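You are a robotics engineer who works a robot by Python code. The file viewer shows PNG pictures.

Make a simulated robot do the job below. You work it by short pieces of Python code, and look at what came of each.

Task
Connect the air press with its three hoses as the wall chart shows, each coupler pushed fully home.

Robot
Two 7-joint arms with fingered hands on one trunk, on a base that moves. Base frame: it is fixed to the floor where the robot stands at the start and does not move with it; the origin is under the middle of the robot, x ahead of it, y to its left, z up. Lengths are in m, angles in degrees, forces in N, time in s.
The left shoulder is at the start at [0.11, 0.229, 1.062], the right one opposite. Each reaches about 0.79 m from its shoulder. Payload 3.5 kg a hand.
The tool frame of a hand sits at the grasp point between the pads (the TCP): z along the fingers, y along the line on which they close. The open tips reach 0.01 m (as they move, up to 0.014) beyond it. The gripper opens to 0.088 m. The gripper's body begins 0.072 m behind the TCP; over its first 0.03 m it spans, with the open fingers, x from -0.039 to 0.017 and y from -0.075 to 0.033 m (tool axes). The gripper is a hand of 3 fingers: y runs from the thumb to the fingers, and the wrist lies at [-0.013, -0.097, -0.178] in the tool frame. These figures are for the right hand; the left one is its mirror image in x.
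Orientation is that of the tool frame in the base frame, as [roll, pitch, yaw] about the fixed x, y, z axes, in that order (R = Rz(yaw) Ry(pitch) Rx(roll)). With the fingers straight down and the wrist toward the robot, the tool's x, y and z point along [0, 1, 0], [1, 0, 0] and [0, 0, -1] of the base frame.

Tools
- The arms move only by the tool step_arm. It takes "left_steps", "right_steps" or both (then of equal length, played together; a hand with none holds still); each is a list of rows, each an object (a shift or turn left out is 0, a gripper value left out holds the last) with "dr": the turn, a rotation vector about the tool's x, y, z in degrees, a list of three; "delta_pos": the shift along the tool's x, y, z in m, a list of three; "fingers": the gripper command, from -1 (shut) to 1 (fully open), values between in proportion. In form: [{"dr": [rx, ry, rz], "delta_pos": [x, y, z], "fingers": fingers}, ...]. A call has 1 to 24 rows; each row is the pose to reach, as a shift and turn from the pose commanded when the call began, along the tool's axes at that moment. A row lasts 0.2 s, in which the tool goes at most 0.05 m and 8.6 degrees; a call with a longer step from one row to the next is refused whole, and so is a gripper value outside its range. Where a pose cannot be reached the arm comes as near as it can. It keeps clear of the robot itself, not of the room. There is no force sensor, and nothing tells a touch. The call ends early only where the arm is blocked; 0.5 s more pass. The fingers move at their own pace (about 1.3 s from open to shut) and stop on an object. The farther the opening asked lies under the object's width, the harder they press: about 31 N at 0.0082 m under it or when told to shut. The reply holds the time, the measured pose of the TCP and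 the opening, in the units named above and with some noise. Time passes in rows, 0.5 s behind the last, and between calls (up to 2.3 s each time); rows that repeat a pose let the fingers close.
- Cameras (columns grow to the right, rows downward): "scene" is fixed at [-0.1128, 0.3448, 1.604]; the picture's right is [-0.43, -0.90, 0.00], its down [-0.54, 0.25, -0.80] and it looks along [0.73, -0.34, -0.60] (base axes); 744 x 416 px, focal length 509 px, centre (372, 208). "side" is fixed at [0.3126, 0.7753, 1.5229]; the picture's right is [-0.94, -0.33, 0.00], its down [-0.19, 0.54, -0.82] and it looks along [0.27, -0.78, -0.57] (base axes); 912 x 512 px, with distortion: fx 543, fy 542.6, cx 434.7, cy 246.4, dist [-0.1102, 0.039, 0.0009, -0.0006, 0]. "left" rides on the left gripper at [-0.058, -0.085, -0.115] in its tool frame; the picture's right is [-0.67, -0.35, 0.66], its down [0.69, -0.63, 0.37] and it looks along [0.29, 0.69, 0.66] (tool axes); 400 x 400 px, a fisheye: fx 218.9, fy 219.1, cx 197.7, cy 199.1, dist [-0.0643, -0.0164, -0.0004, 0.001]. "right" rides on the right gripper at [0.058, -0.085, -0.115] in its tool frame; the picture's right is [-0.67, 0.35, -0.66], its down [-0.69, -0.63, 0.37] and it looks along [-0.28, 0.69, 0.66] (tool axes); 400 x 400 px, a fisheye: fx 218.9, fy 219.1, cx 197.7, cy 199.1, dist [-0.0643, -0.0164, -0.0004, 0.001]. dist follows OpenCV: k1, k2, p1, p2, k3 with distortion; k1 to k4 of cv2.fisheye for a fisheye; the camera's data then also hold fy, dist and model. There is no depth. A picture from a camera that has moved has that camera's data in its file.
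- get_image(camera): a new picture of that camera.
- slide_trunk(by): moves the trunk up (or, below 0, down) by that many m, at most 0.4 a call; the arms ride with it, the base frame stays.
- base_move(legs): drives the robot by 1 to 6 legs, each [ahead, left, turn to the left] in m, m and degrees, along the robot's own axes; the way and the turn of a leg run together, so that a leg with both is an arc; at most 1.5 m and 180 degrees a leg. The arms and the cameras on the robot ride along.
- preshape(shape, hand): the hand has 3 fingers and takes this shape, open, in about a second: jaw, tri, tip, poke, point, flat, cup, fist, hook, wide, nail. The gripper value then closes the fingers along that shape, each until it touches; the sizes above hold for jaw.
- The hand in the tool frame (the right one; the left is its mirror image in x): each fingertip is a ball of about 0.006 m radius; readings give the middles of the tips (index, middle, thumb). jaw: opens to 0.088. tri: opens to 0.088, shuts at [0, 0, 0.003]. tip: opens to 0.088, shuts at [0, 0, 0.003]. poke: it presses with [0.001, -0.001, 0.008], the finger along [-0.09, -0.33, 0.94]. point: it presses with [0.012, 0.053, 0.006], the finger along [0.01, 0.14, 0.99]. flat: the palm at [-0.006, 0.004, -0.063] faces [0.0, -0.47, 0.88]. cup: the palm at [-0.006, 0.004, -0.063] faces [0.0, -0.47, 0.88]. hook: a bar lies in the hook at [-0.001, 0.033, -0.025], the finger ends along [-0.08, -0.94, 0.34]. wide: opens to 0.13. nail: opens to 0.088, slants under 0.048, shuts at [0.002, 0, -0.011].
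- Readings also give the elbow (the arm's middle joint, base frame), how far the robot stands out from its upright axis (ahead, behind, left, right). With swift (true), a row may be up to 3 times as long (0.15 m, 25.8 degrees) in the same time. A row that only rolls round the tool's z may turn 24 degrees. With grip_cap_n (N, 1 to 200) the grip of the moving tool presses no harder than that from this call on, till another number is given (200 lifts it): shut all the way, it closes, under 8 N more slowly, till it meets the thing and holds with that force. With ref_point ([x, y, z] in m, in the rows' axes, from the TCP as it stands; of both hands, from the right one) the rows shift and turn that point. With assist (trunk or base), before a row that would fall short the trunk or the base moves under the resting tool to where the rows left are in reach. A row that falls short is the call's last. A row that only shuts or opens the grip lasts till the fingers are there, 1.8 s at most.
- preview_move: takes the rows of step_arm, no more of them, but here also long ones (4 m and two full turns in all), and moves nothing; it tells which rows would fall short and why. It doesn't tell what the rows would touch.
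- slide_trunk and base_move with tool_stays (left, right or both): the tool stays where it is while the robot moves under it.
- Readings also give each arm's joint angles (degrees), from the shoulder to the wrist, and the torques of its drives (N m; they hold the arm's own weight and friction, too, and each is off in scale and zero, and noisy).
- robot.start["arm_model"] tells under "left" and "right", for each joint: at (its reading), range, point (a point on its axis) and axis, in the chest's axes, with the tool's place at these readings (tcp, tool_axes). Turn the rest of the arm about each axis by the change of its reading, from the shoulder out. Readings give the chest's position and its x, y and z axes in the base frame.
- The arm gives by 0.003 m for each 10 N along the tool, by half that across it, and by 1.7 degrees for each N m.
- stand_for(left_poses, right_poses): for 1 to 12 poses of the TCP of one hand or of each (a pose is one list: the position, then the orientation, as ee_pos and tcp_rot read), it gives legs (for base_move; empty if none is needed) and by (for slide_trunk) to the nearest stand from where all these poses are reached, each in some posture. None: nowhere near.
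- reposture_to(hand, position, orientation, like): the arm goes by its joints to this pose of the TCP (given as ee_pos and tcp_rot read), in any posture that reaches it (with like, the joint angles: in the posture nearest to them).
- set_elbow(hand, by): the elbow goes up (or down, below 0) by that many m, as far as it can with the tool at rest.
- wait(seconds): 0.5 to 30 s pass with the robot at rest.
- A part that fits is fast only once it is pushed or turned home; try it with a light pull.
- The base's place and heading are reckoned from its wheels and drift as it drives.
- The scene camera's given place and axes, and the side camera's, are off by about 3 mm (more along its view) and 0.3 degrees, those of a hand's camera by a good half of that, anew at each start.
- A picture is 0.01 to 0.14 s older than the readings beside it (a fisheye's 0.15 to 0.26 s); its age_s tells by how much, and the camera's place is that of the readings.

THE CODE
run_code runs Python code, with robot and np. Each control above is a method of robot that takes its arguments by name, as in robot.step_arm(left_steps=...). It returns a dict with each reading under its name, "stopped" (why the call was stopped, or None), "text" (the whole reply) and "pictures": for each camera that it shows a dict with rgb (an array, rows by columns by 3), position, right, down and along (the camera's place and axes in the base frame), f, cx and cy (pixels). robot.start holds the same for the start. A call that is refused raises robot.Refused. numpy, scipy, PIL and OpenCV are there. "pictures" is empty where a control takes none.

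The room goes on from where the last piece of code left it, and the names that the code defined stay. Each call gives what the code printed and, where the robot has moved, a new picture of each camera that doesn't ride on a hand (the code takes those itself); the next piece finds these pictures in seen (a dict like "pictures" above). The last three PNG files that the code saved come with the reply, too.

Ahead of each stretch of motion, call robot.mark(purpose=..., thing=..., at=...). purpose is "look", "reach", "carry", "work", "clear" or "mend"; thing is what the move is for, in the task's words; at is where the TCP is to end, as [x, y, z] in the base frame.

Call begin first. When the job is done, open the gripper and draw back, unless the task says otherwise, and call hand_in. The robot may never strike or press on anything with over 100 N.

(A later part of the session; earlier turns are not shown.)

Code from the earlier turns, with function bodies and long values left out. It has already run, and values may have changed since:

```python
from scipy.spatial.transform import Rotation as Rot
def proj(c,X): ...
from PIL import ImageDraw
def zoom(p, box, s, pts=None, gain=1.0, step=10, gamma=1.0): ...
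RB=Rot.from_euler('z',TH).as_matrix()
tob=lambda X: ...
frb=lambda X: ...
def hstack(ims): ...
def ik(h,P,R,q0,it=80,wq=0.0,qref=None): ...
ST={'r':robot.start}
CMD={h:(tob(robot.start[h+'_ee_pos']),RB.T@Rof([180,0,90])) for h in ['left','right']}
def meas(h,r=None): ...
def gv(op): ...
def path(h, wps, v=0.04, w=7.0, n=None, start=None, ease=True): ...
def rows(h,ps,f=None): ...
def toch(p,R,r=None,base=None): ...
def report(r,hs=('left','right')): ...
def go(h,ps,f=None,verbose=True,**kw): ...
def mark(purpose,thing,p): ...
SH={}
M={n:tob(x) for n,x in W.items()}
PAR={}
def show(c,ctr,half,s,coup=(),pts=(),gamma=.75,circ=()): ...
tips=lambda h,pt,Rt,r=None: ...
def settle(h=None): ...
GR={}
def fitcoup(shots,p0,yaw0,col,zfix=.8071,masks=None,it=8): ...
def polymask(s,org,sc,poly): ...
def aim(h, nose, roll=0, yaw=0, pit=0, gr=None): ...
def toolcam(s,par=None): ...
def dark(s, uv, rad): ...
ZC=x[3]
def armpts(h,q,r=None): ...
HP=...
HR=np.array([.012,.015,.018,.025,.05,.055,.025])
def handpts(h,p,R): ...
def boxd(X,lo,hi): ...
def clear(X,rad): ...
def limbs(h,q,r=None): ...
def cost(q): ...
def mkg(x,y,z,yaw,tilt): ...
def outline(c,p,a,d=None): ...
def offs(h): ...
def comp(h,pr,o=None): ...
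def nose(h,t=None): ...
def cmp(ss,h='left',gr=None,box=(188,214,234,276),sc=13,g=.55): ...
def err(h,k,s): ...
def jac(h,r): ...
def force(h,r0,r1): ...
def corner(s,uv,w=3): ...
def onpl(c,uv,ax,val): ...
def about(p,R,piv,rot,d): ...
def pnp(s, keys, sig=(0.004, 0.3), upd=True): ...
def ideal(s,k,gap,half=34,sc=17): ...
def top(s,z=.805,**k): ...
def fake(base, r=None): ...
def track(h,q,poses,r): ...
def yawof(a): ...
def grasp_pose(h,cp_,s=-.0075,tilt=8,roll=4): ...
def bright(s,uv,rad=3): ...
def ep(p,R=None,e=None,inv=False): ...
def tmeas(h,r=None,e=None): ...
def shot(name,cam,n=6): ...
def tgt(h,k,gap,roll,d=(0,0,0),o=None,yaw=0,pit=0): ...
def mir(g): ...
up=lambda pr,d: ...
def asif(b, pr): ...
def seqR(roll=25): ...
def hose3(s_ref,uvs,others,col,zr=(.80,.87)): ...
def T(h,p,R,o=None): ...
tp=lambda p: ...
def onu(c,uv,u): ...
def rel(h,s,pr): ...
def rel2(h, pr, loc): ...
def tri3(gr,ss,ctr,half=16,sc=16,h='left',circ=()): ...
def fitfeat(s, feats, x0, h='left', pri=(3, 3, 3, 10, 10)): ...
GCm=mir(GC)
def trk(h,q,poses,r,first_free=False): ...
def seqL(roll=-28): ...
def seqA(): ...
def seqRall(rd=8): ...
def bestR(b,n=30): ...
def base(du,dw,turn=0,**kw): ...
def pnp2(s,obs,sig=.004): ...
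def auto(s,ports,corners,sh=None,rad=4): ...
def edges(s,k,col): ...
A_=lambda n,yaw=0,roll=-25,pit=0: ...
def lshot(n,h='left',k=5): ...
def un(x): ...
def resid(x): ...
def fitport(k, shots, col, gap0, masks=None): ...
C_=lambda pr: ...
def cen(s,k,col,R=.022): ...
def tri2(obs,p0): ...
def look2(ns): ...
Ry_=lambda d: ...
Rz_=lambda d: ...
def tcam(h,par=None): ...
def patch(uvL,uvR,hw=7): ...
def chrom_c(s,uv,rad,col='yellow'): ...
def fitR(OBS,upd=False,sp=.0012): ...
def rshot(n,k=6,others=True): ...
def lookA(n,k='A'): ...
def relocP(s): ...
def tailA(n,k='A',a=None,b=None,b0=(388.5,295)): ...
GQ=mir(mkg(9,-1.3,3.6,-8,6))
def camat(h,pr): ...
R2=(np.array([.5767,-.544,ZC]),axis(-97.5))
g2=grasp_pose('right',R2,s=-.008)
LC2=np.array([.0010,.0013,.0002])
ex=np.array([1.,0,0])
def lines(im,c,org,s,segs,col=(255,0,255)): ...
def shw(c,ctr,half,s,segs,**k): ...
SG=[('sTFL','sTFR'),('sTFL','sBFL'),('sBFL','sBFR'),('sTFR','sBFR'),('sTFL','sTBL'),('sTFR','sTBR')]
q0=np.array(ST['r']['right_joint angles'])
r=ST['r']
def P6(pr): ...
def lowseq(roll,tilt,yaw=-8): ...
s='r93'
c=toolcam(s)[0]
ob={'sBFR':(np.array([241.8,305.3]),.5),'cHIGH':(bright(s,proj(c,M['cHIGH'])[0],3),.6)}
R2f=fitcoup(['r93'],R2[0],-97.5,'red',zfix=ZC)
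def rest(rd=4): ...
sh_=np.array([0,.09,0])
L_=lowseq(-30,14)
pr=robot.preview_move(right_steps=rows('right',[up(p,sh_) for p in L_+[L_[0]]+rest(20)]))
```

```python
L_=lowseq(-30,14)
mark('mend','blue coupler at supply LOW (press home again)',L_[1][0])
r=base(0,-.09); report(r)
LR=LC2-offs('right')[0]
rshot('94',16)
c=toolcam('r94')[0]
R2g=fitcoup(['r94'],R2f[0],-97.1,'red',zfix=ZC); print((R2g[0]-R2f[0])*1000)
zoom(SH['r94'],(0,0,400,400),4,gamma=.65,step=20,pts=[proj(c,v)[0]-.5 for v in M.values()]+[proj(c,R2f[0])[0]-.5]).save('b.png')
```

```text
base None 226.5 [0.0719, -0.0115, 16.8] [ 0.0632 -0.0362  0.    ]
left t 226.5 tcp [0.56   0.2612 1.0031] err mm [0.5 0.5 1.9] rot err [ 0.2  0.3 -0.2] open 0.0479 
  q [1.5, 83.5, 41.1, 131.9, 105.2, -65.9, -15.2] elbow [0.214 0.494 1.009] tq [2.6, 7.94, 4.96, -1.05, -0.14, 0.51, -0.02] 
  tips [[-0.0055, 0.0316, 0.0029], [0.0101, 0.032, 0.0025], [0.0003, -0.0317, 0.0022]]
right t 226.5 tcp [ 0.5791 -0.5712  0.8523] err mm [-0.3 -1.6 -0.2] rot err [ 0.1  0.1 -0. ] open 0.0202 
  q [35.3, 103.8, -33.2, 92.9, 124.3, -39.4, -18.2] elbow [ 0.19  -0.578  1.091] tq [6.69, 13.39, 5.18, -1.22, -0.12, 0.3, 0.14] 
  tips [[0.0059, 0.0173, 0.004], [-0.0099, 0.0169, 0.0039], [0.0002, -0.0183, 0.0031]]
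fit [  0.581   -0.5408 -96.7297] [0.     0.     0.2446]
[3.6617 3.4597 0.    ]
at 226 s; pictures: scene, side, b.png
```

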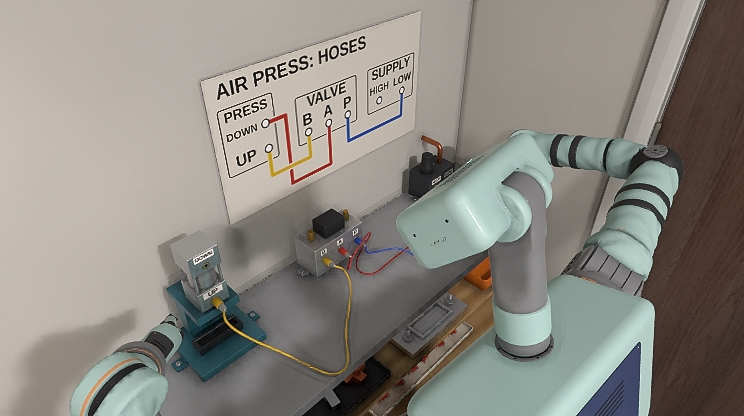

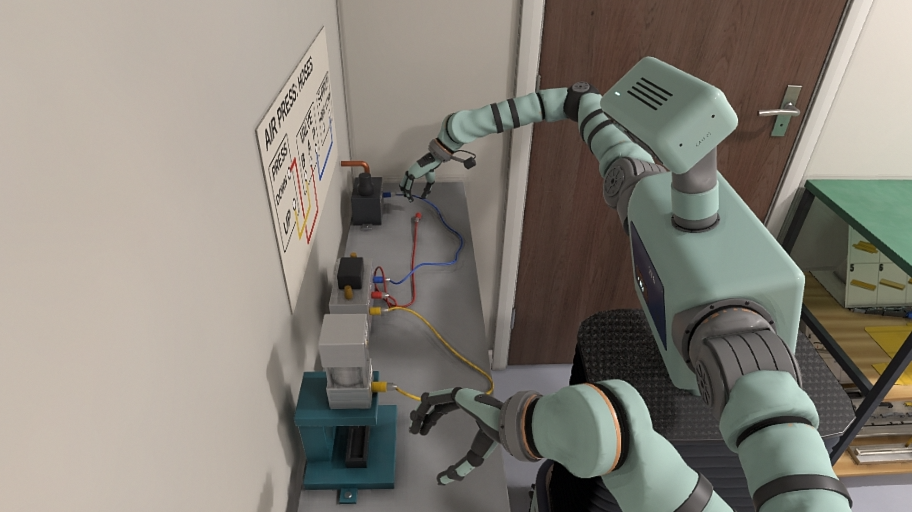

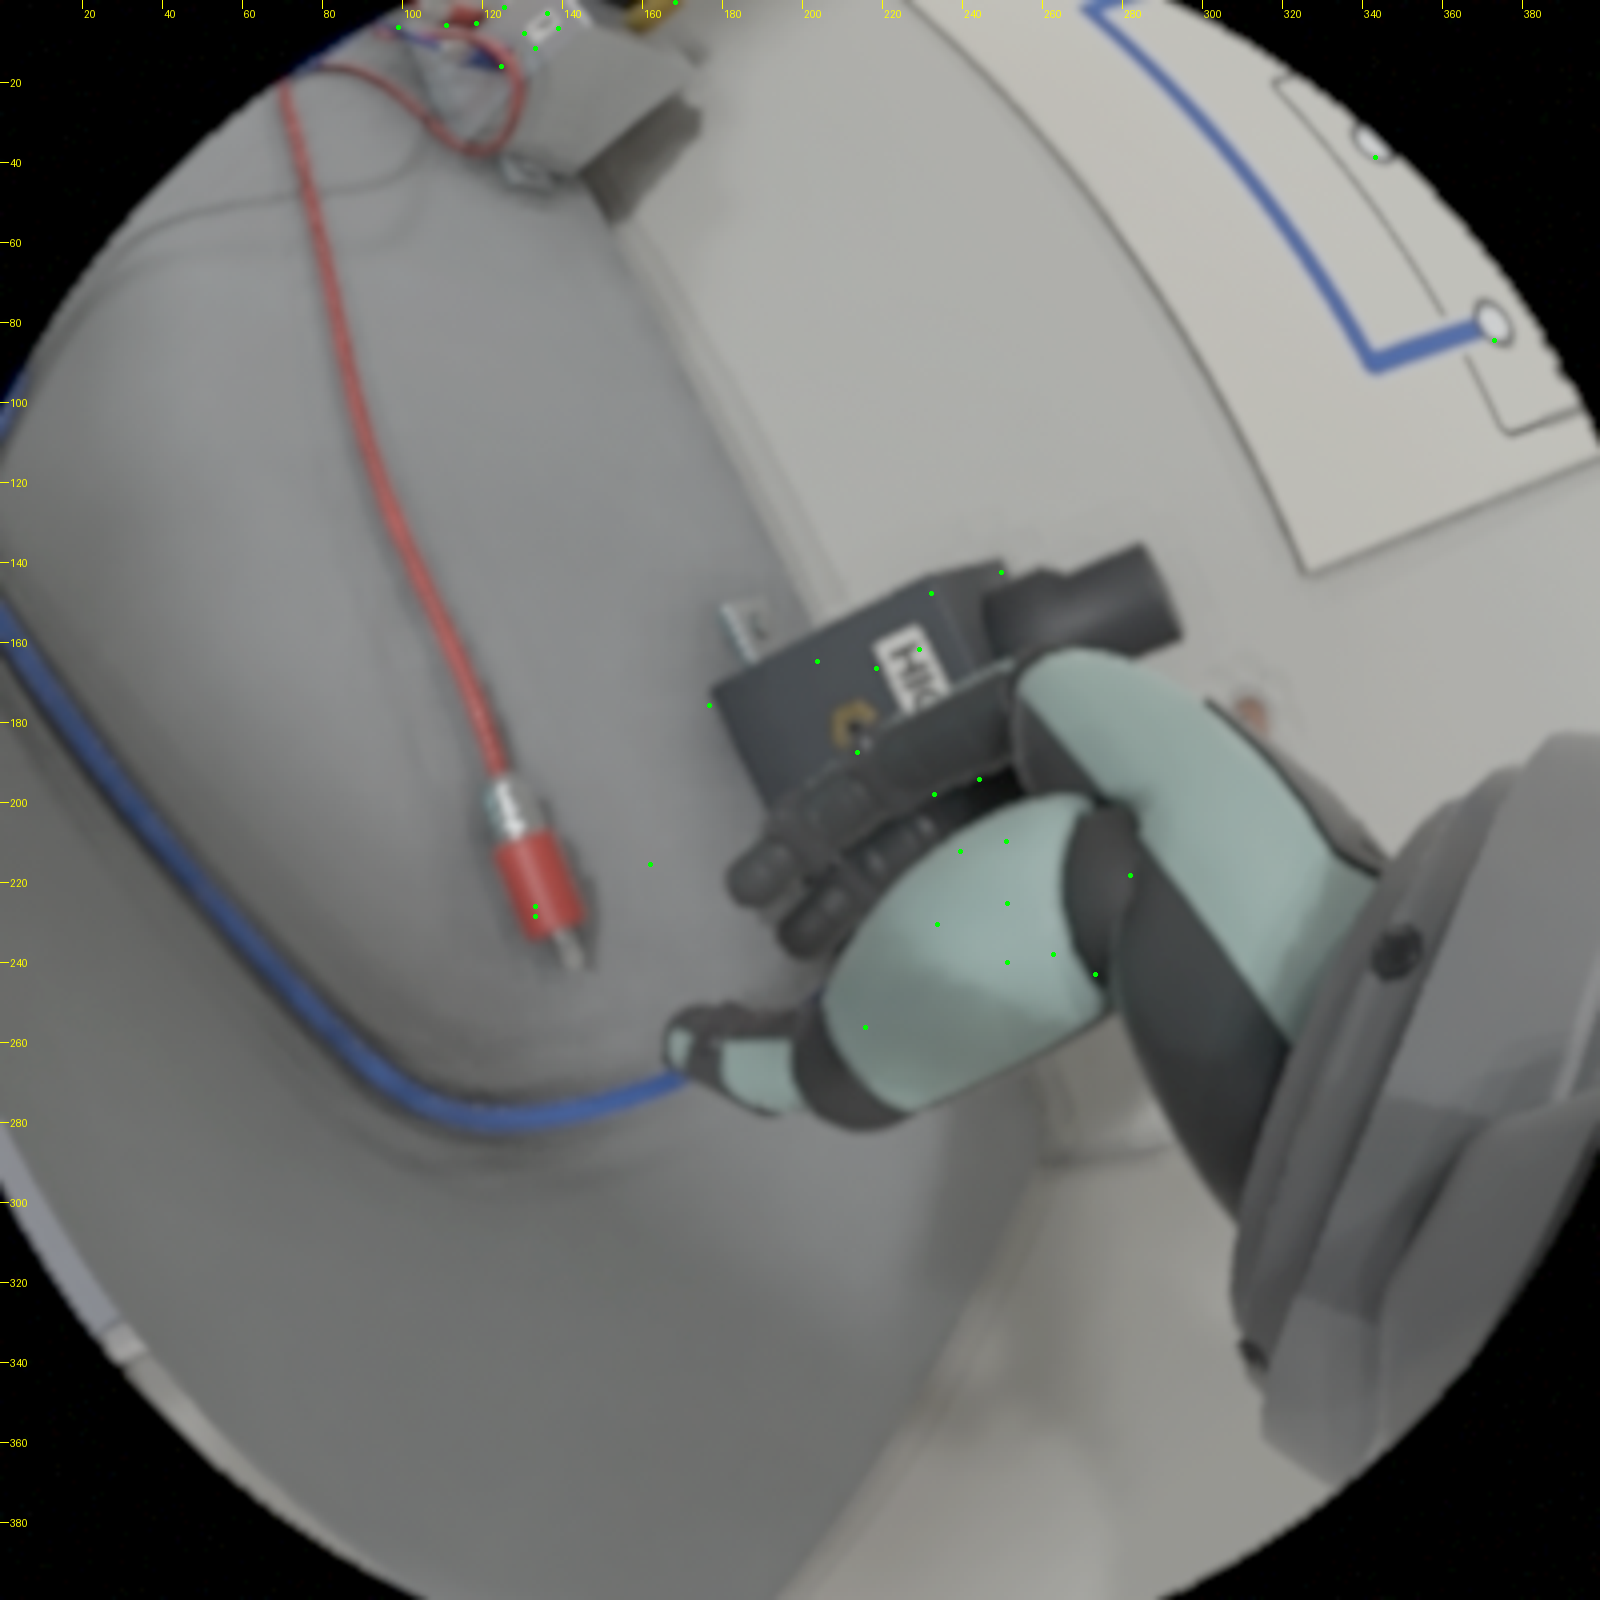

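```python
s='r94'; c=toolcam(s)[0]
M['R2c']=R2f[0]
ob={'HIGH':(dark(s,np.array([213.5,181.5]),2),.4),'cLOW':(bright(s,np.array([373.3,80.5]),3),.5),'cHIGH':(bright(s,np.array([343,35.5]),3),.6),'sBFL':(np.array([177.6,172.9]),.6),'lH3':(np.array([218.2,161.2]),.6),'lH4':(np.array([229.3,156.]),.6),'R2c':(proj(c,R2g[0])[0],.3)}
PAR['shot'+s]=np.zeros(6); pnp2(s,ob,sig=.01)
print('true-cmd right',(toolcam(s)[1][0]-CMD['right'][0])*1000)
shot('l94','left',12); PAR['shotl94']=np.zeros(6); c=toolcam('l94')[0]
zoom(SH['l94'],(100,60,340,260),7,gamma=.65,step=20,pts=[proj(c,v)[0]-.5 for v in M.values()]).save('b.png')
```

```text
pnp r94 [-1.1 -1.  -1.5] [-0.01  0.02 -0.82] cost 11.3 {'HIGH': [0.8, 0.7], 'cLOW': [-1.4, 0.1], 'cHIGH': [-0.3, -0.2], 'sBFL': [-0.3, -1.4], 'lH3': [1.0, 0.5], 'lH4': [0.5, 0.8], 'R2c': [-0.3, -0.2]}
true-cmd right [-1.3419 -2.5779 -1.7016]
at 226 s; pictures: b.png
```

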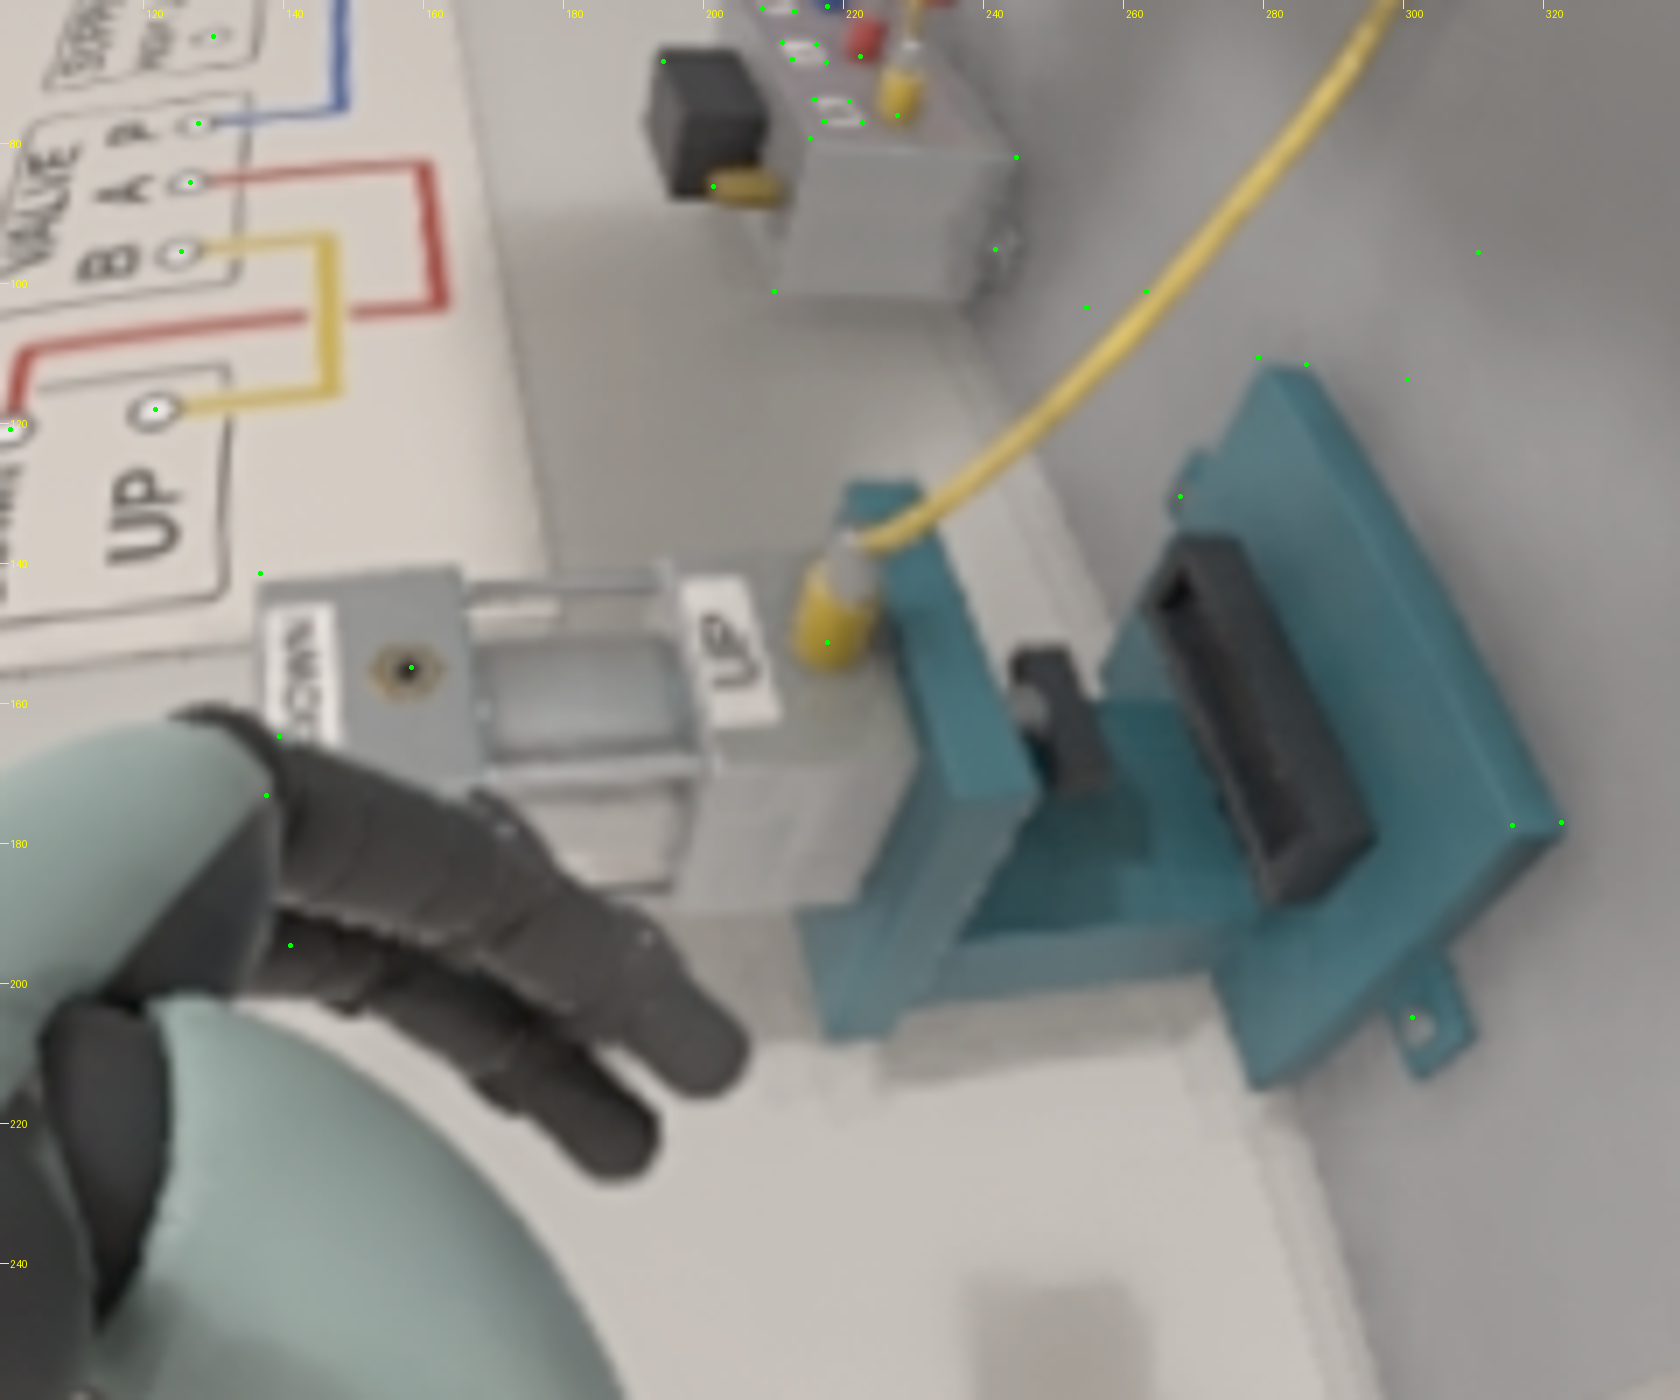

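```python
m0={h:meas(h) for h in CMD}; o0={h:offs(h) for h in CMD}
r=settle(); print(r['robot x, y, heading'],tob(list(r['robot x, y, heading'][:2])+[0])); report(r)
shot('r95','right',16); shot('l95','left',12); PAR['shotr95']=np.zeros(6); PAR['shotl95']=np.zeros(6)
s='r95'; c=toolcam(s)[0]
R2g=fitcoup([s],R2f[0],-97.1,'red',zfix=ZC); print((R2g[0]-R2f[0])*1000)
ob={'HIGH':(dark(s,np.array([213.5,181.5]),2),.4),'cLOW':(bright(s,np.array([373.3,80.5]),3),.5),'cHIGH':(bright(s,np.array([343,35.5]),3),.6),'R2c':(proj(c,R2g[0])[0],.3)}
print({k:o.round(1) for k,(o,g) in ob.items()})
pnp2(s,ob,sig=.01)
s='l95'; c=toolcam(s)[0]
ob={'DOWN':(dark(s,proj(c,M['DOWN'])[0],3),.3),**{k:(bright(s,proj(c,M[k])[0],2),.5) for k in('cUP','cB','cA','cP','boltL')}}
pnp2(s,ob,sig=.01)
```

```text
[0.0718, -0.0113, 16.8] [ 0.0632 -0.036   0.    ]
left t 227.0 tcp [0.56   0.261  1.0031] err mm [0.5 0.3 1.9] rot err [ 0.2  0.3 -0.2] open 0.0479 
  q [1.5, 83.5, 41.1, 131.8, 105.2, -65.9, -15.2] elbow [0.214 0.494 1.009] tq [2.89, 8.2, 5.43, -0.96, -0.1, 0.48, 0.02] 
  tips [[-0.0055, 0.0316, 0.0029], [0.0101, 0.032, 0.0025], [0.0003, -0.0317, 0.0022]]
right t 227.0 tcp [ 0.5792 -0.5713  0.8519] err mm [-0.1 -1.6 -0.6] rot err [ 0.   0.2 -0.2] open 0.0202 
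  q [35.3, 103.8, -33.2, 92.9, 124.3, -39.4, -18.2] elbow [ 0.191 -0.577  1.092] tq [6.26, 13.39, 5.38, -1.1, -0.06, 0.32, 0.11] 
  tips [[0.0059, 0.0173, 0.004], [-0.0099, 0.0169, 0.0039], [0.0002, -0.0183, 0.0031]]
fit [  0.5784  -0.5453 -96.9367] [0.     0.     0.2133]
[ 1.0318 -1.0295  0.    ]
{'HIGH': array([213.6, 183.9]), 'cLOW': array([373.8,  82.6]), 'cHIGH': array([343.3,  37.4]), 'R2c': array([135. , 223.5])}
pnp r95 [-0.2  0.7 -1.2] [-0.    0.01 -0.4 ] cost 6.4 {'HIGH': [1.7, 0.9], 'cLOW': [-0.6, 0.0], 'cHIGH': [0.1, -0.1], 'R2c': [-0.2, -0.2]}
pnp l95 [ 3.9 -0.8 -1.5] [-0.07 -0.06 -0.25] cost 3.0 {'DOWN': [0.3, -0.0], 'cUP': [-0.5, 0.2], 'cB': [-0.2, 0.0], 'cA': [-0.2, 0.1], 'cP': [-0.2, -0.8], 'boltL': [-0.3, 0.1]}
at 227 s; pictures: scene, side
```

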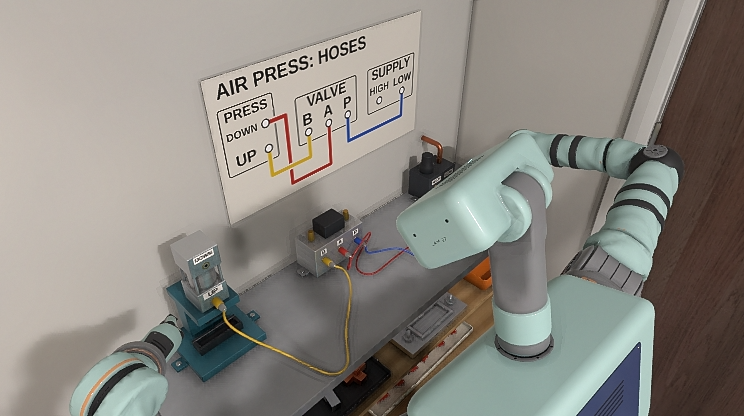

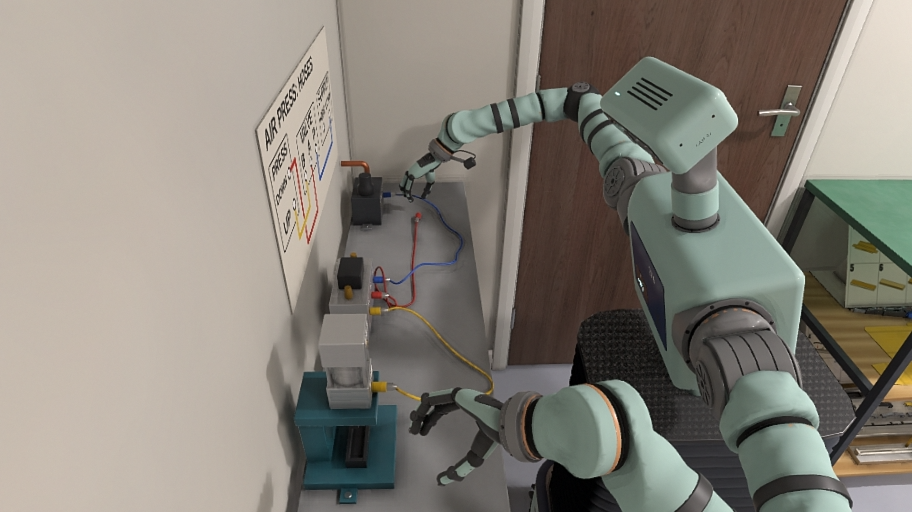

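```python
def LCf(p): return np.array([-.0002+.0052*(p[1]+.57),-.0009-.0052*(p[0]-.58),-.0004])
CC=lambda pr:(pr[0]-LCf(pr[0]),Rz_(.3)@pr[1])
L_=lowseq(-30,14); hv=(L_[1][0]-.022*L_[1][1][:,2]-[.003,0,0],L_[1][1])
Rm=Rot.from_rotvec(.55*Rot.from_matrix(hv[1]@CMD['right'][1].T).as_rotvec()).as_matrix()@CMD['right'][1]
wps=[(np.array([.612,-.578,.872]),Rm),CC(hv)]
o=trk('right',np.array(ST['r']['right_joint angles']),wps,ST['r']); print({k:np.round(v,3) for k,v in o.items()})
ps=path('right',wps,v=.03,w=7.5); print(len(ps)); print(robot.preview_move(right_steps=rows('right',ps))['text'])
print(np.array([clear(*(lambda p:(handpts('right',*p),HR))(p)).round(3) for p in ps[::2]]))
```

```text
{'margin': np.float64(35.701), 'clear': np.float64(0.069), 'err': np.float64(0.0), 'step': np.float64(9.419), 'Q': array([[  61.152,   83.438,  -34.502,   70.569,  128.299,  -90.832,  -45.545],
       [  75.151,   70.401,  -40.415,   54.021,  123.224, -114.71 ,  -71.75 ]])}
14
every row is in reach
right fingertips at the last pose, as now bent (base frame): [[0.797, -0.319, 0.847], [0.81, -0.31, 0.849], [0.816, -0.341, 0.867]]
[[0.034 0.024 0.022 0.065 0.116 0.112 0.131]
 [0.046 0.02  0.02  0.058 0.102 0.107 0.142]
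 [0.058 0.018 0.018 0.051 0.084 0.104 0.154]
 [0.067 0.018 0.018 0.046 0.068 0.105 0.158]
 [0.053 0.019 0.02  0.043 0.051 0.104 0.143]
 [0.03  0.021 0.024 0.041 0.035 0.089 0.122]
 [0.012 0.017 0.028 0.035 0.021 0.075 0.104]]
at 227 s; pictures: scene, side
```

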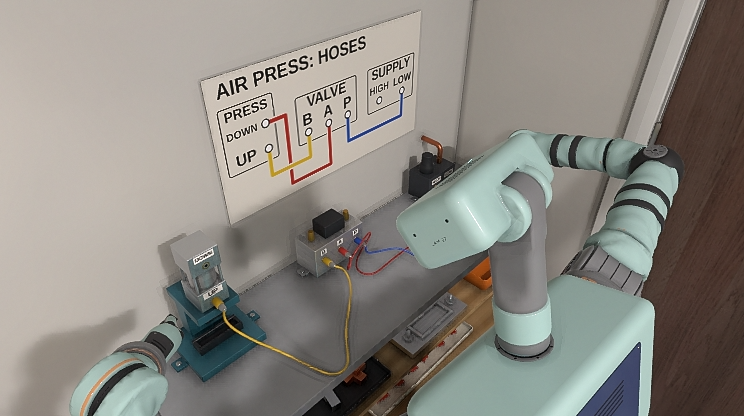

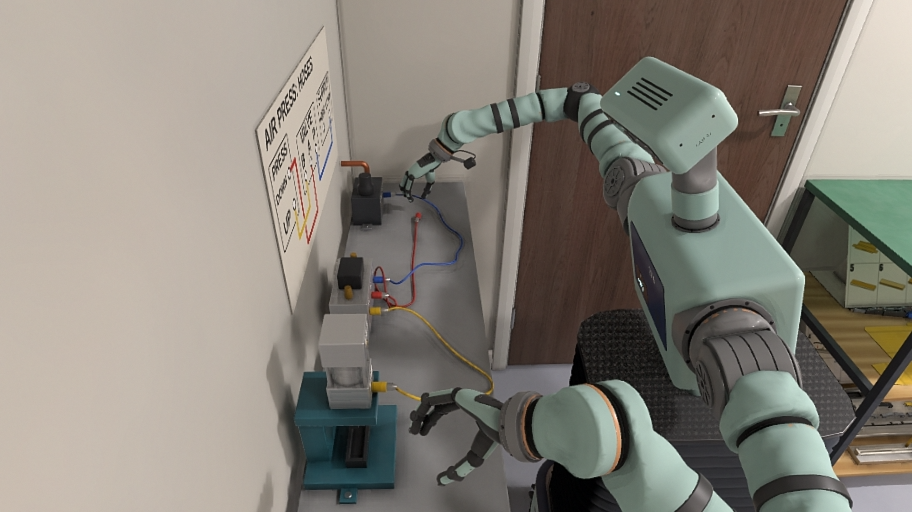

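```python
mark('mend','blue coupler at supply LOW (press home again)',L_[1][0])
r=go('right',ps,gv(.022)); settle(); report(ST['r'],['right'])
def rshot(n,k=6,others=True):
    shot('r'+n,'right',k); PAR['shotr'+n]=np.r_[LCf(CMD['right'][0])+DL-(offs('right')[0] if FREE else OF),0,0,np.radians(-.3)]
    if others: shot('c'+n,'scene',k); shot('s'+n,'side',k)
DL=np.zeros(3); FREE=True
rshot('96',20)
c,(pt,Rt)=toolcam('r96')
shw(c,M['LOW'],60,10,SG,coup=[(M['LOW']-.011*ex,ex)],gamma=.5,circ=[(M['LOW'],.007),(M['HIGH'],.007)],pts=[M[k] for k in('lH1','lH2','lH3','lH4','lL1','lL2','lL3','lL4')]).save('a.png')
zoom(SH['r96'],(0,0,400,400),3,gamma=.65,step=20,pts=[proj(c,v)[0]-.5 for v in M.values()]).save('b.png')
```

```text
right t 230.1 tcp [ 0.6393 -0.5898  0.8597] err mm [-1.8 -1.3 -1.5] rot err [ 0.   0.2 -0.3] open 0.0202 
  q [74.2, 71.0, -39.3, 54.8, 123.2, -115.1, -71.4] elbow [ 0.344 -0.524  1.023] tq [12.29, 10.34, 4.12, 1.38, -0.14, 0.09, 0.11] 
  tips [[0.0059, 0.0173, 0.004], [-0.0099, 0.0169, 0.0039], [0.0002, -0.0183, 0.0031]]
right t 230.6 tcp [ 0.6392 -0.59    0.8597] err mm [-1.9 -1.4 -1.5] rot err [ 0.   0.2 -0.4] open 0.0202 
  q [74.2, 71.0, -39.3, 54.8, 123.2, -115.1, -71.3] elbow [ 0.344 -0.524  1.023] tq [12.48, 10.19, 3.89, 1.11, -0.08, 0.06, 0.08] 
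  tips [[0.0059, 0.0173, 0.004], [-0.0099, 0.0169, 0.0039], [0.0002, -0.0183, 0.0031]]
origin (122, 207) scale 10
at 231 s; pictures: scene, side, a.png, b.png
```

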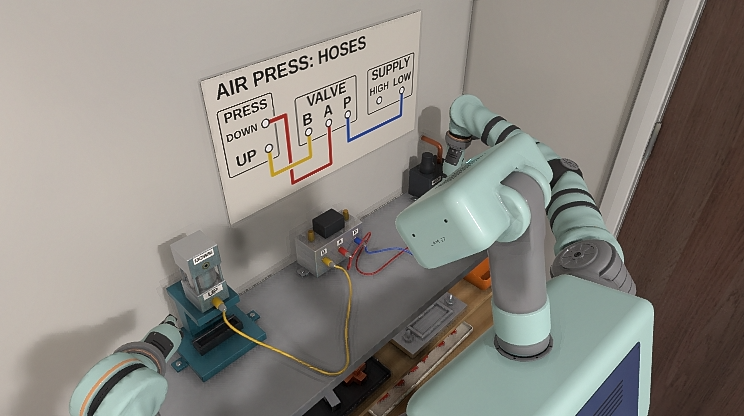

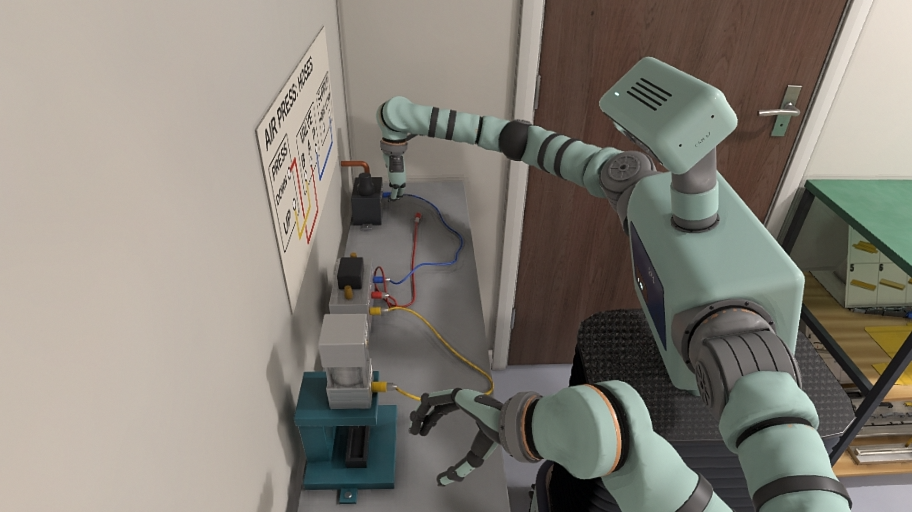

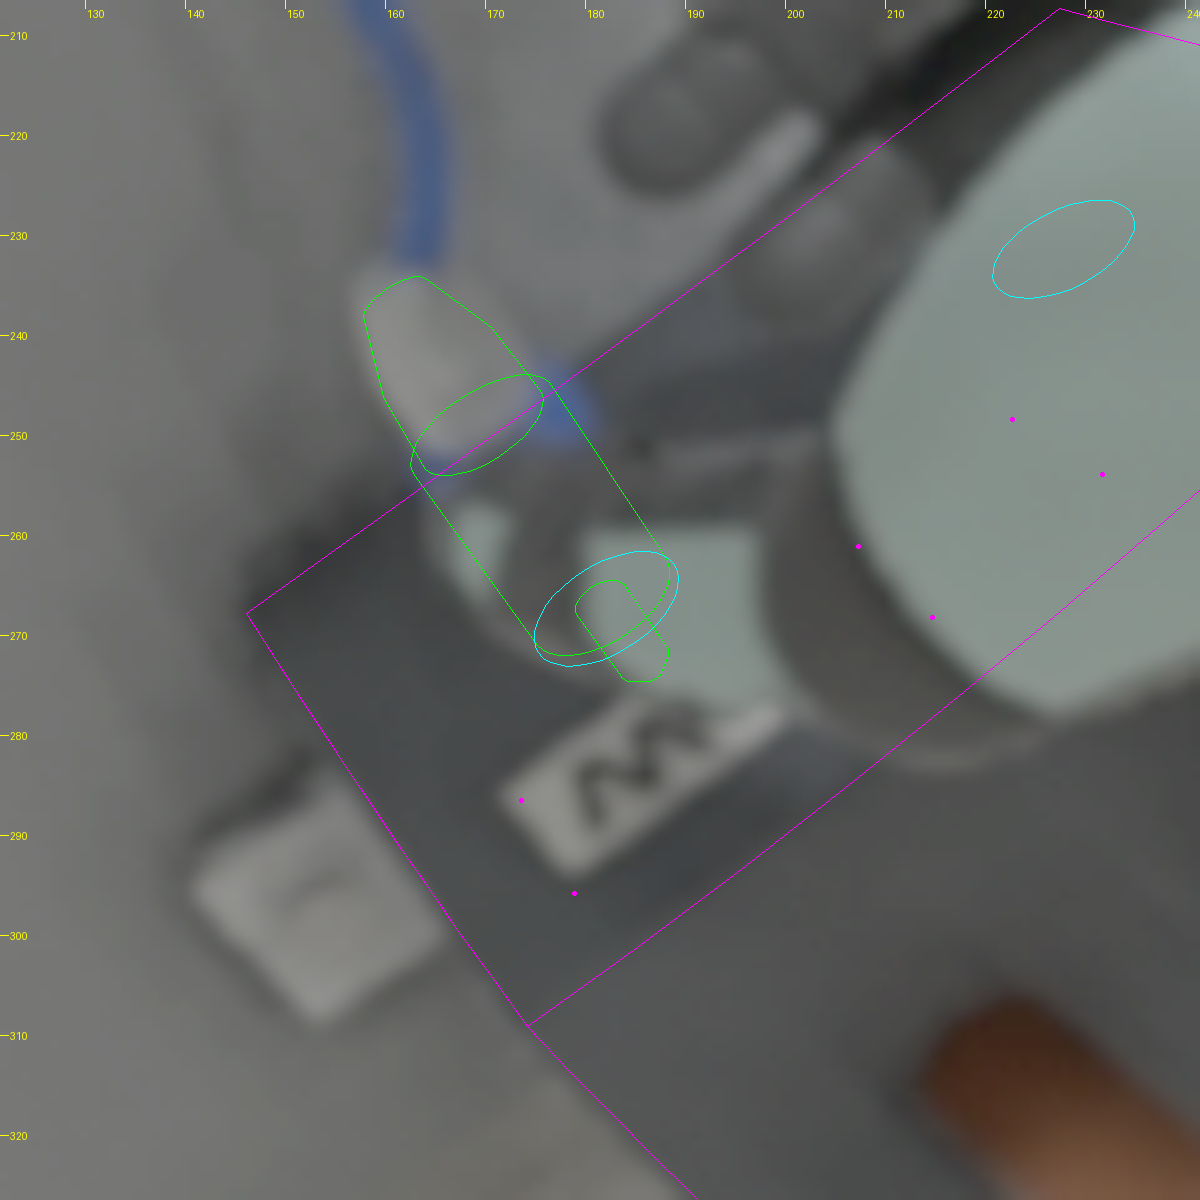

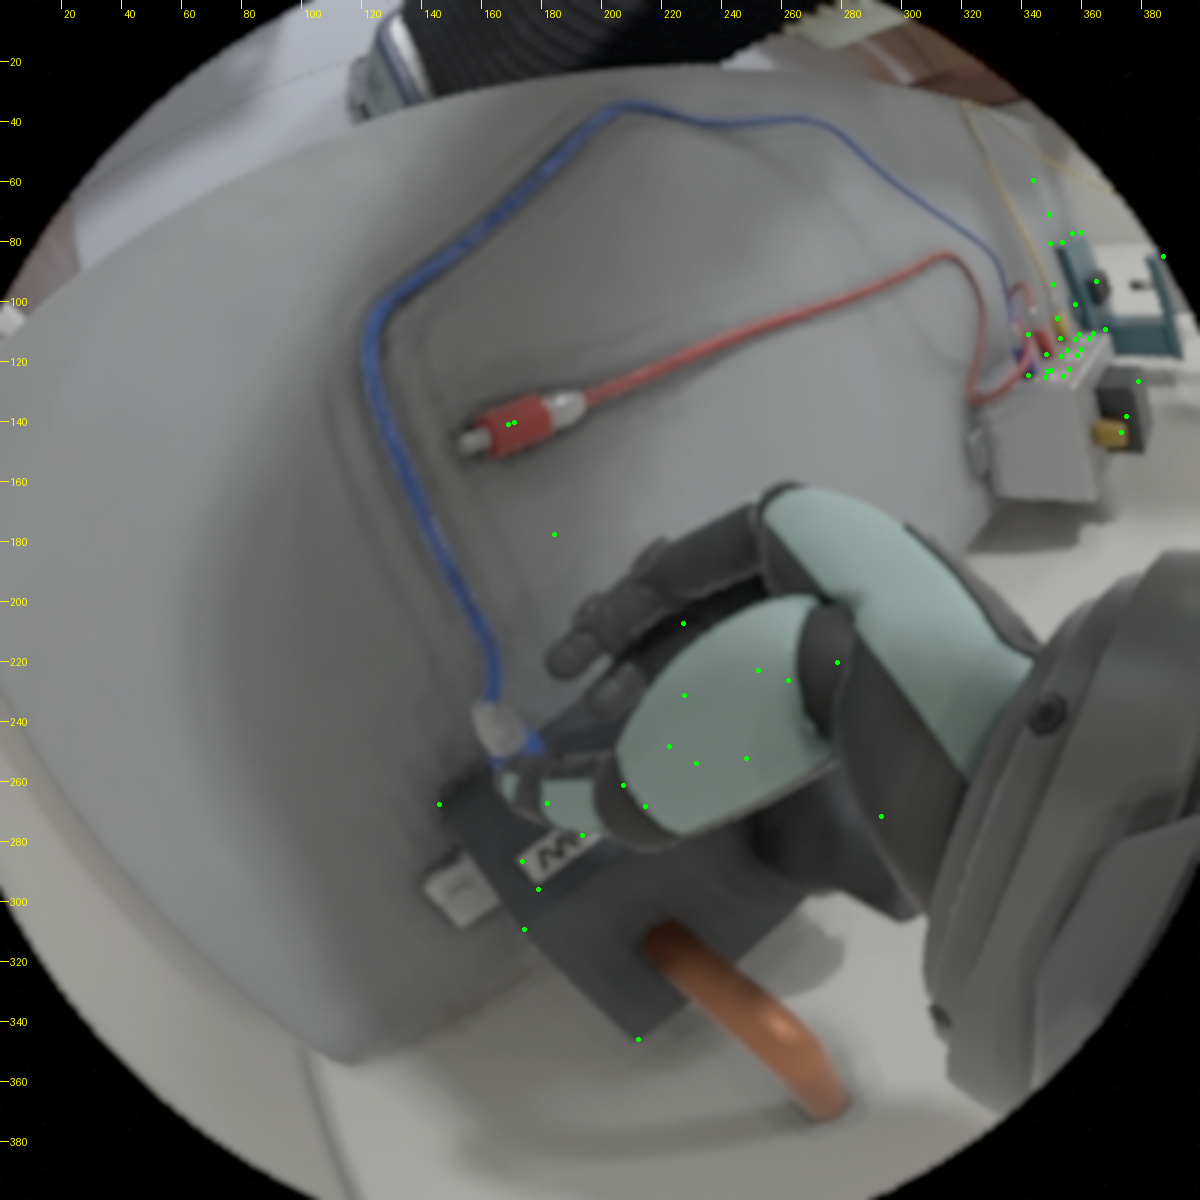

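```python
s='r96'; c=toolcam(s)[0]
R2g=fitcoup([s],R2f[0],-97.1,'red',zfix=ZC); print((R2g[0]-R2f[0])*1000)
M['lL2b']=np.array([.6701,-.6194,.8556])
ob={'R2c':(proj(c,R2g[0])[0],.3),'lL1':(np.array([179.4,295.0]),.6),'lL2b':(np.array([171.8,286.3]),.6),'sTBR':(np.array([213,347.]),1.5)}
pnp2(s,ob,sig=.003)
tc=toolcam(s)[1][0]-CMD['right'][0]; print('true-cmd',tc*1000, LCf(CMD['right'][0])*1000)
DL=.7*(tc-LCf(CMD['right'][0])); 
GL=mir(mkg(9,-1.3,2.6+9*np.tan(np.radians(14)),-8,14)); GR['right']=GL
tg=aim('right',M['LOW']+[.0085,0,0],-30,gr=GL); tg=up(CC(up(tg,[0,0,.0005])),-DL); print((tg[0]-CMD['right'][0])*1000)
r=go('right',path('right',[tg],v=.008),gv(.022)); settle(); report(ST['r'],['right']); RL0=ST['r']
rshot('97',16)
c,(pt,Rt)=toolcam('r97')
hstack([cmp(['r97'],'right',box=(160,216,216,276),sc=15,g=.5),shw(c,M['LOW'],50,9,SG,coup=[(M['LOW']-.011*ex,ex)],gamma=.5,circ=[(M['LOW'],.007)],pts=[M[k] for k in('lL1','lL2b')])]).save('a.png')
zoom(SH['s97'],(366,170,416,215),18,gamma=.7).save('b.png')
```

```text
fit [  0.5783  -0.5445 -96.6434] [0.     0.     0.2187]
[ 0.9814 -0.2906  0.    ]
pnp r96 [ 0.7 -0.3  3.8] [ 0.01  0.01 -0.03] cost 2.8 {'R2c': [0.0, -0.1], 'lL1': [-0.5, -0.1], 'lL2b': [0.6, 0.7], 'sTBR': [-1.2, -1.8]}
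true-cmd [-1.1652 -1.7565  2.2912] [-0.2964 -1.2177 -0.4   ]
[  8.9342 -10.2595 -19.8816]
right t 232.0 tcp [ 0.6495 -0.5998  0.8398] err mm [-0.6 -1.1 -1.5] rot err [ 0.1  0.2 -0.4] open 0.0202 
  q [75.0, 67.4, -39.1, 47.4, 119.4, -113.0, -77.0] elbow [ 0.357 -0.513  1.015] tq [13.16, 9.91, 3.49, 1.7, -0.15, 0.05, 0.1] 
  tips [[0.0059, 0.0173, 0.004], [-0.0099, 0.0169, 0.0039], [0.0002, -0.0183, 0.0031]]
right t 232.5 tcp [ 0.6493 -0.5999  0.84  ] err mm [-0.7 -1.1 -1.3] rot err [ 0.   0.2 -0.4] open 0.0202 
  q [74.9, 67.4, -39.1, 47.5, 119.4, -113.0, -77.0] elbow [ 0.357 -0.513  1.015] tq [12.92, 10.02, 3.34, 1.23, -0.07, 0.01, 0.09] 
  tips [[0.0059, 0.0173, 0.004], [-0.0099, 0.0169, 0.0039], [0.0002, -0.0183, 0.0031]]
origin (147, 211) scale 9
at 233 s; pictures: scene, side, a.png, b.png
```

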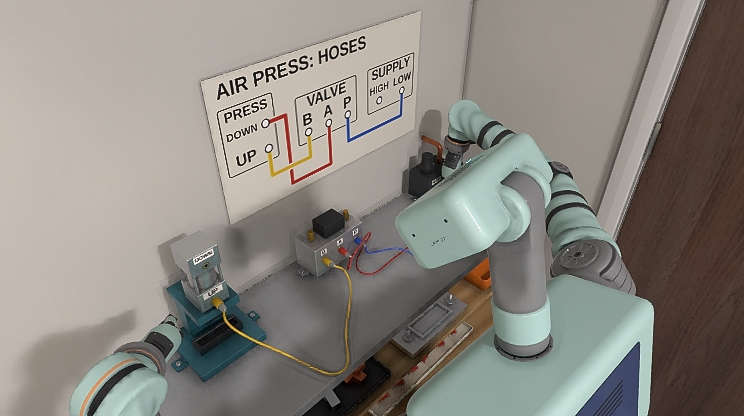

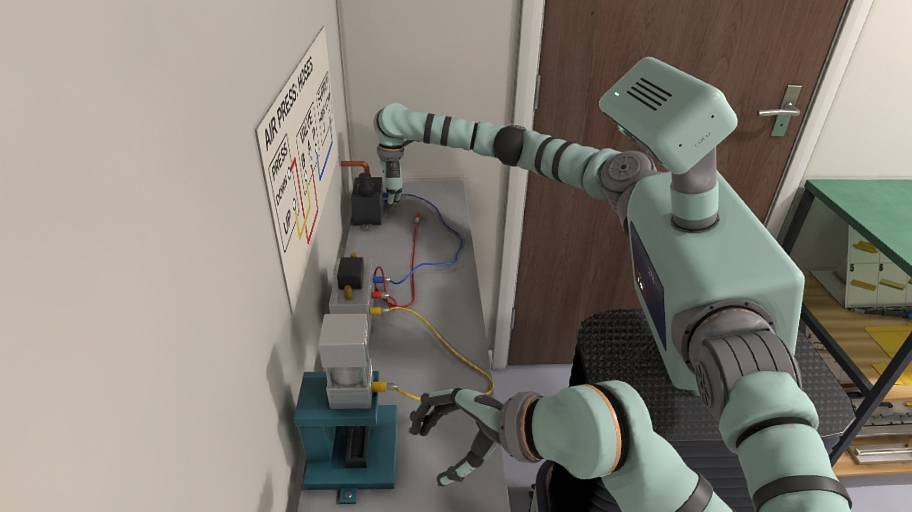

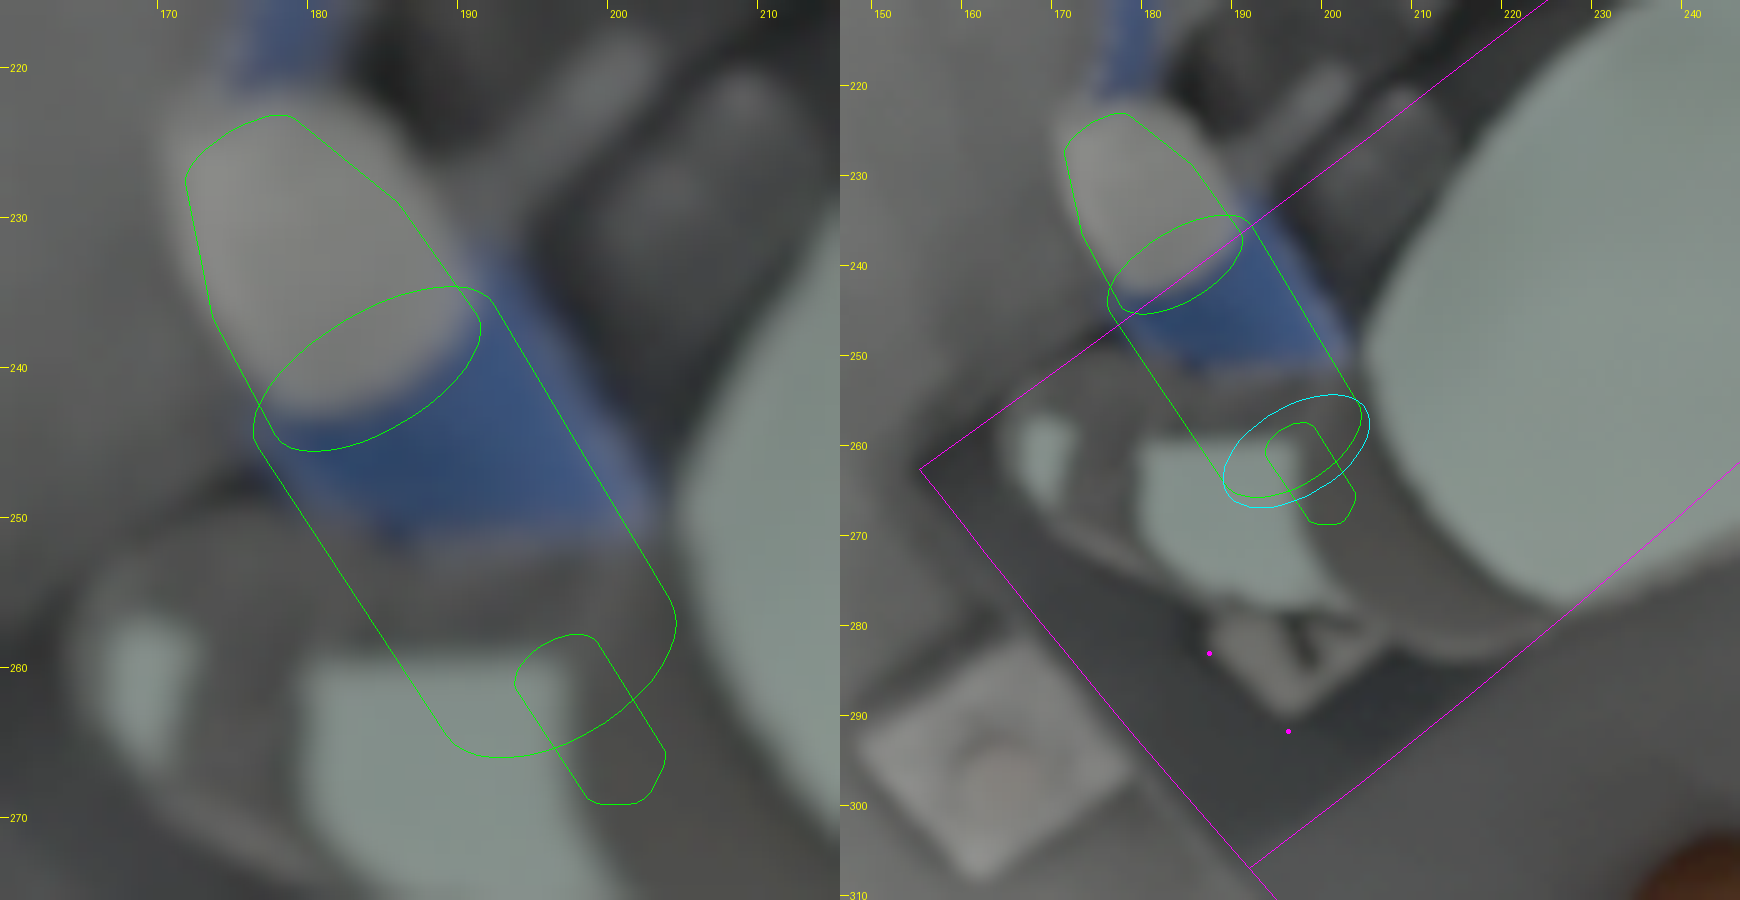

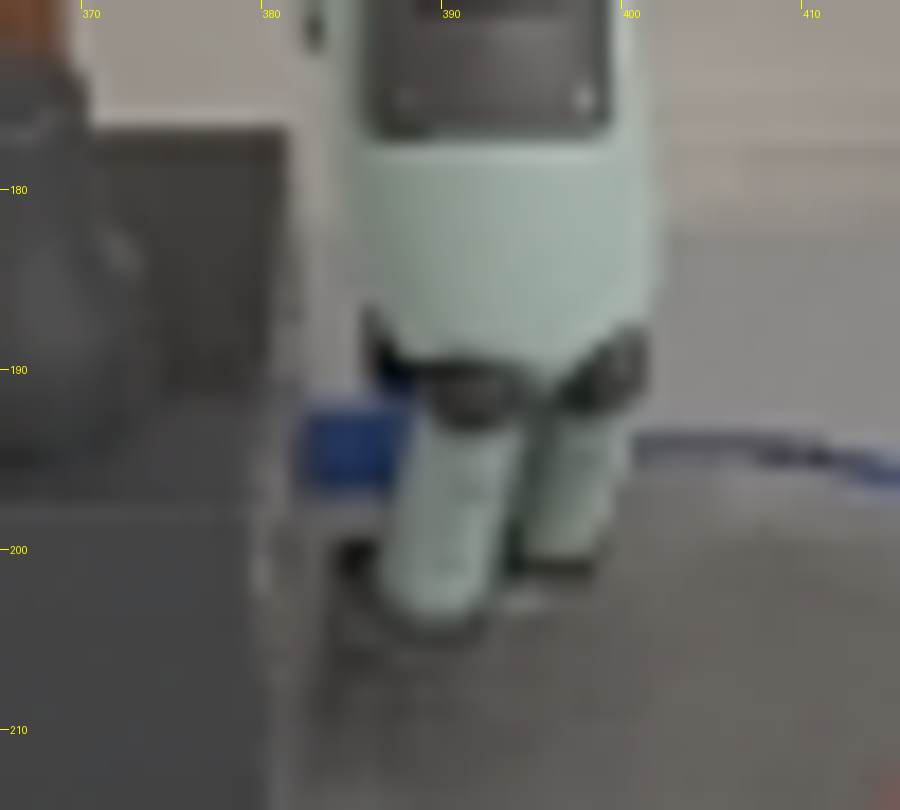

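```python
shot('s97','side',30)
def tipov(n,ctr,half=16,sc=26):
    cs=toolcam('s'+n)[0]; pt,Rt=toolcam('r'+n)[1]; T=tips('right',pt,Rt,SH['r'+n]['r']); q=proj(cs,ctr)[0]; org=np.array([int(q[0]-half),int(q[1]-half)])
    im=show(cs,ctr,half,sc,gamma=.7); d=ImageDraw.Draw(im)
    for X in T:
        u=(proj(cs,X)[0]-org)*sc; rr=.006*543/np.linalg.norm(X-cs['position'])*sc; d.ellipse([u[0]-rr,u[1]-rr,u[0]+rr,u[1]+rr],outline=(255,0,255))
    return im
hstack([tipov('96',M['LOW']-[.025,0,0]),tipov('97',M['LOW']-[.025,0,0])]).save('a.png')
hstack([tipov('85',M['A']-[.025,0,0]),tipov('92',R2f[0]+[0,.05,.04])]).save('b.png')
s='r97'; c=toolcam(s)[0]
R2g=fitcoup([s],R2f[0],-97.1,'red',zfix=ZC); print((R2g[0]-R2f[0])*1000)
```

```text
origin (376, 178) scale 26
origin (376, 178) scale 26
origin (368, 279) scale 26
origin (402, 197) scale 26
fit [  0.5773  -0.5441 -97.0811] [0.     0.     0.2074]
[0.0165 0.0852 0.    ]
at 233 s; pictures: a.png, b.png
```

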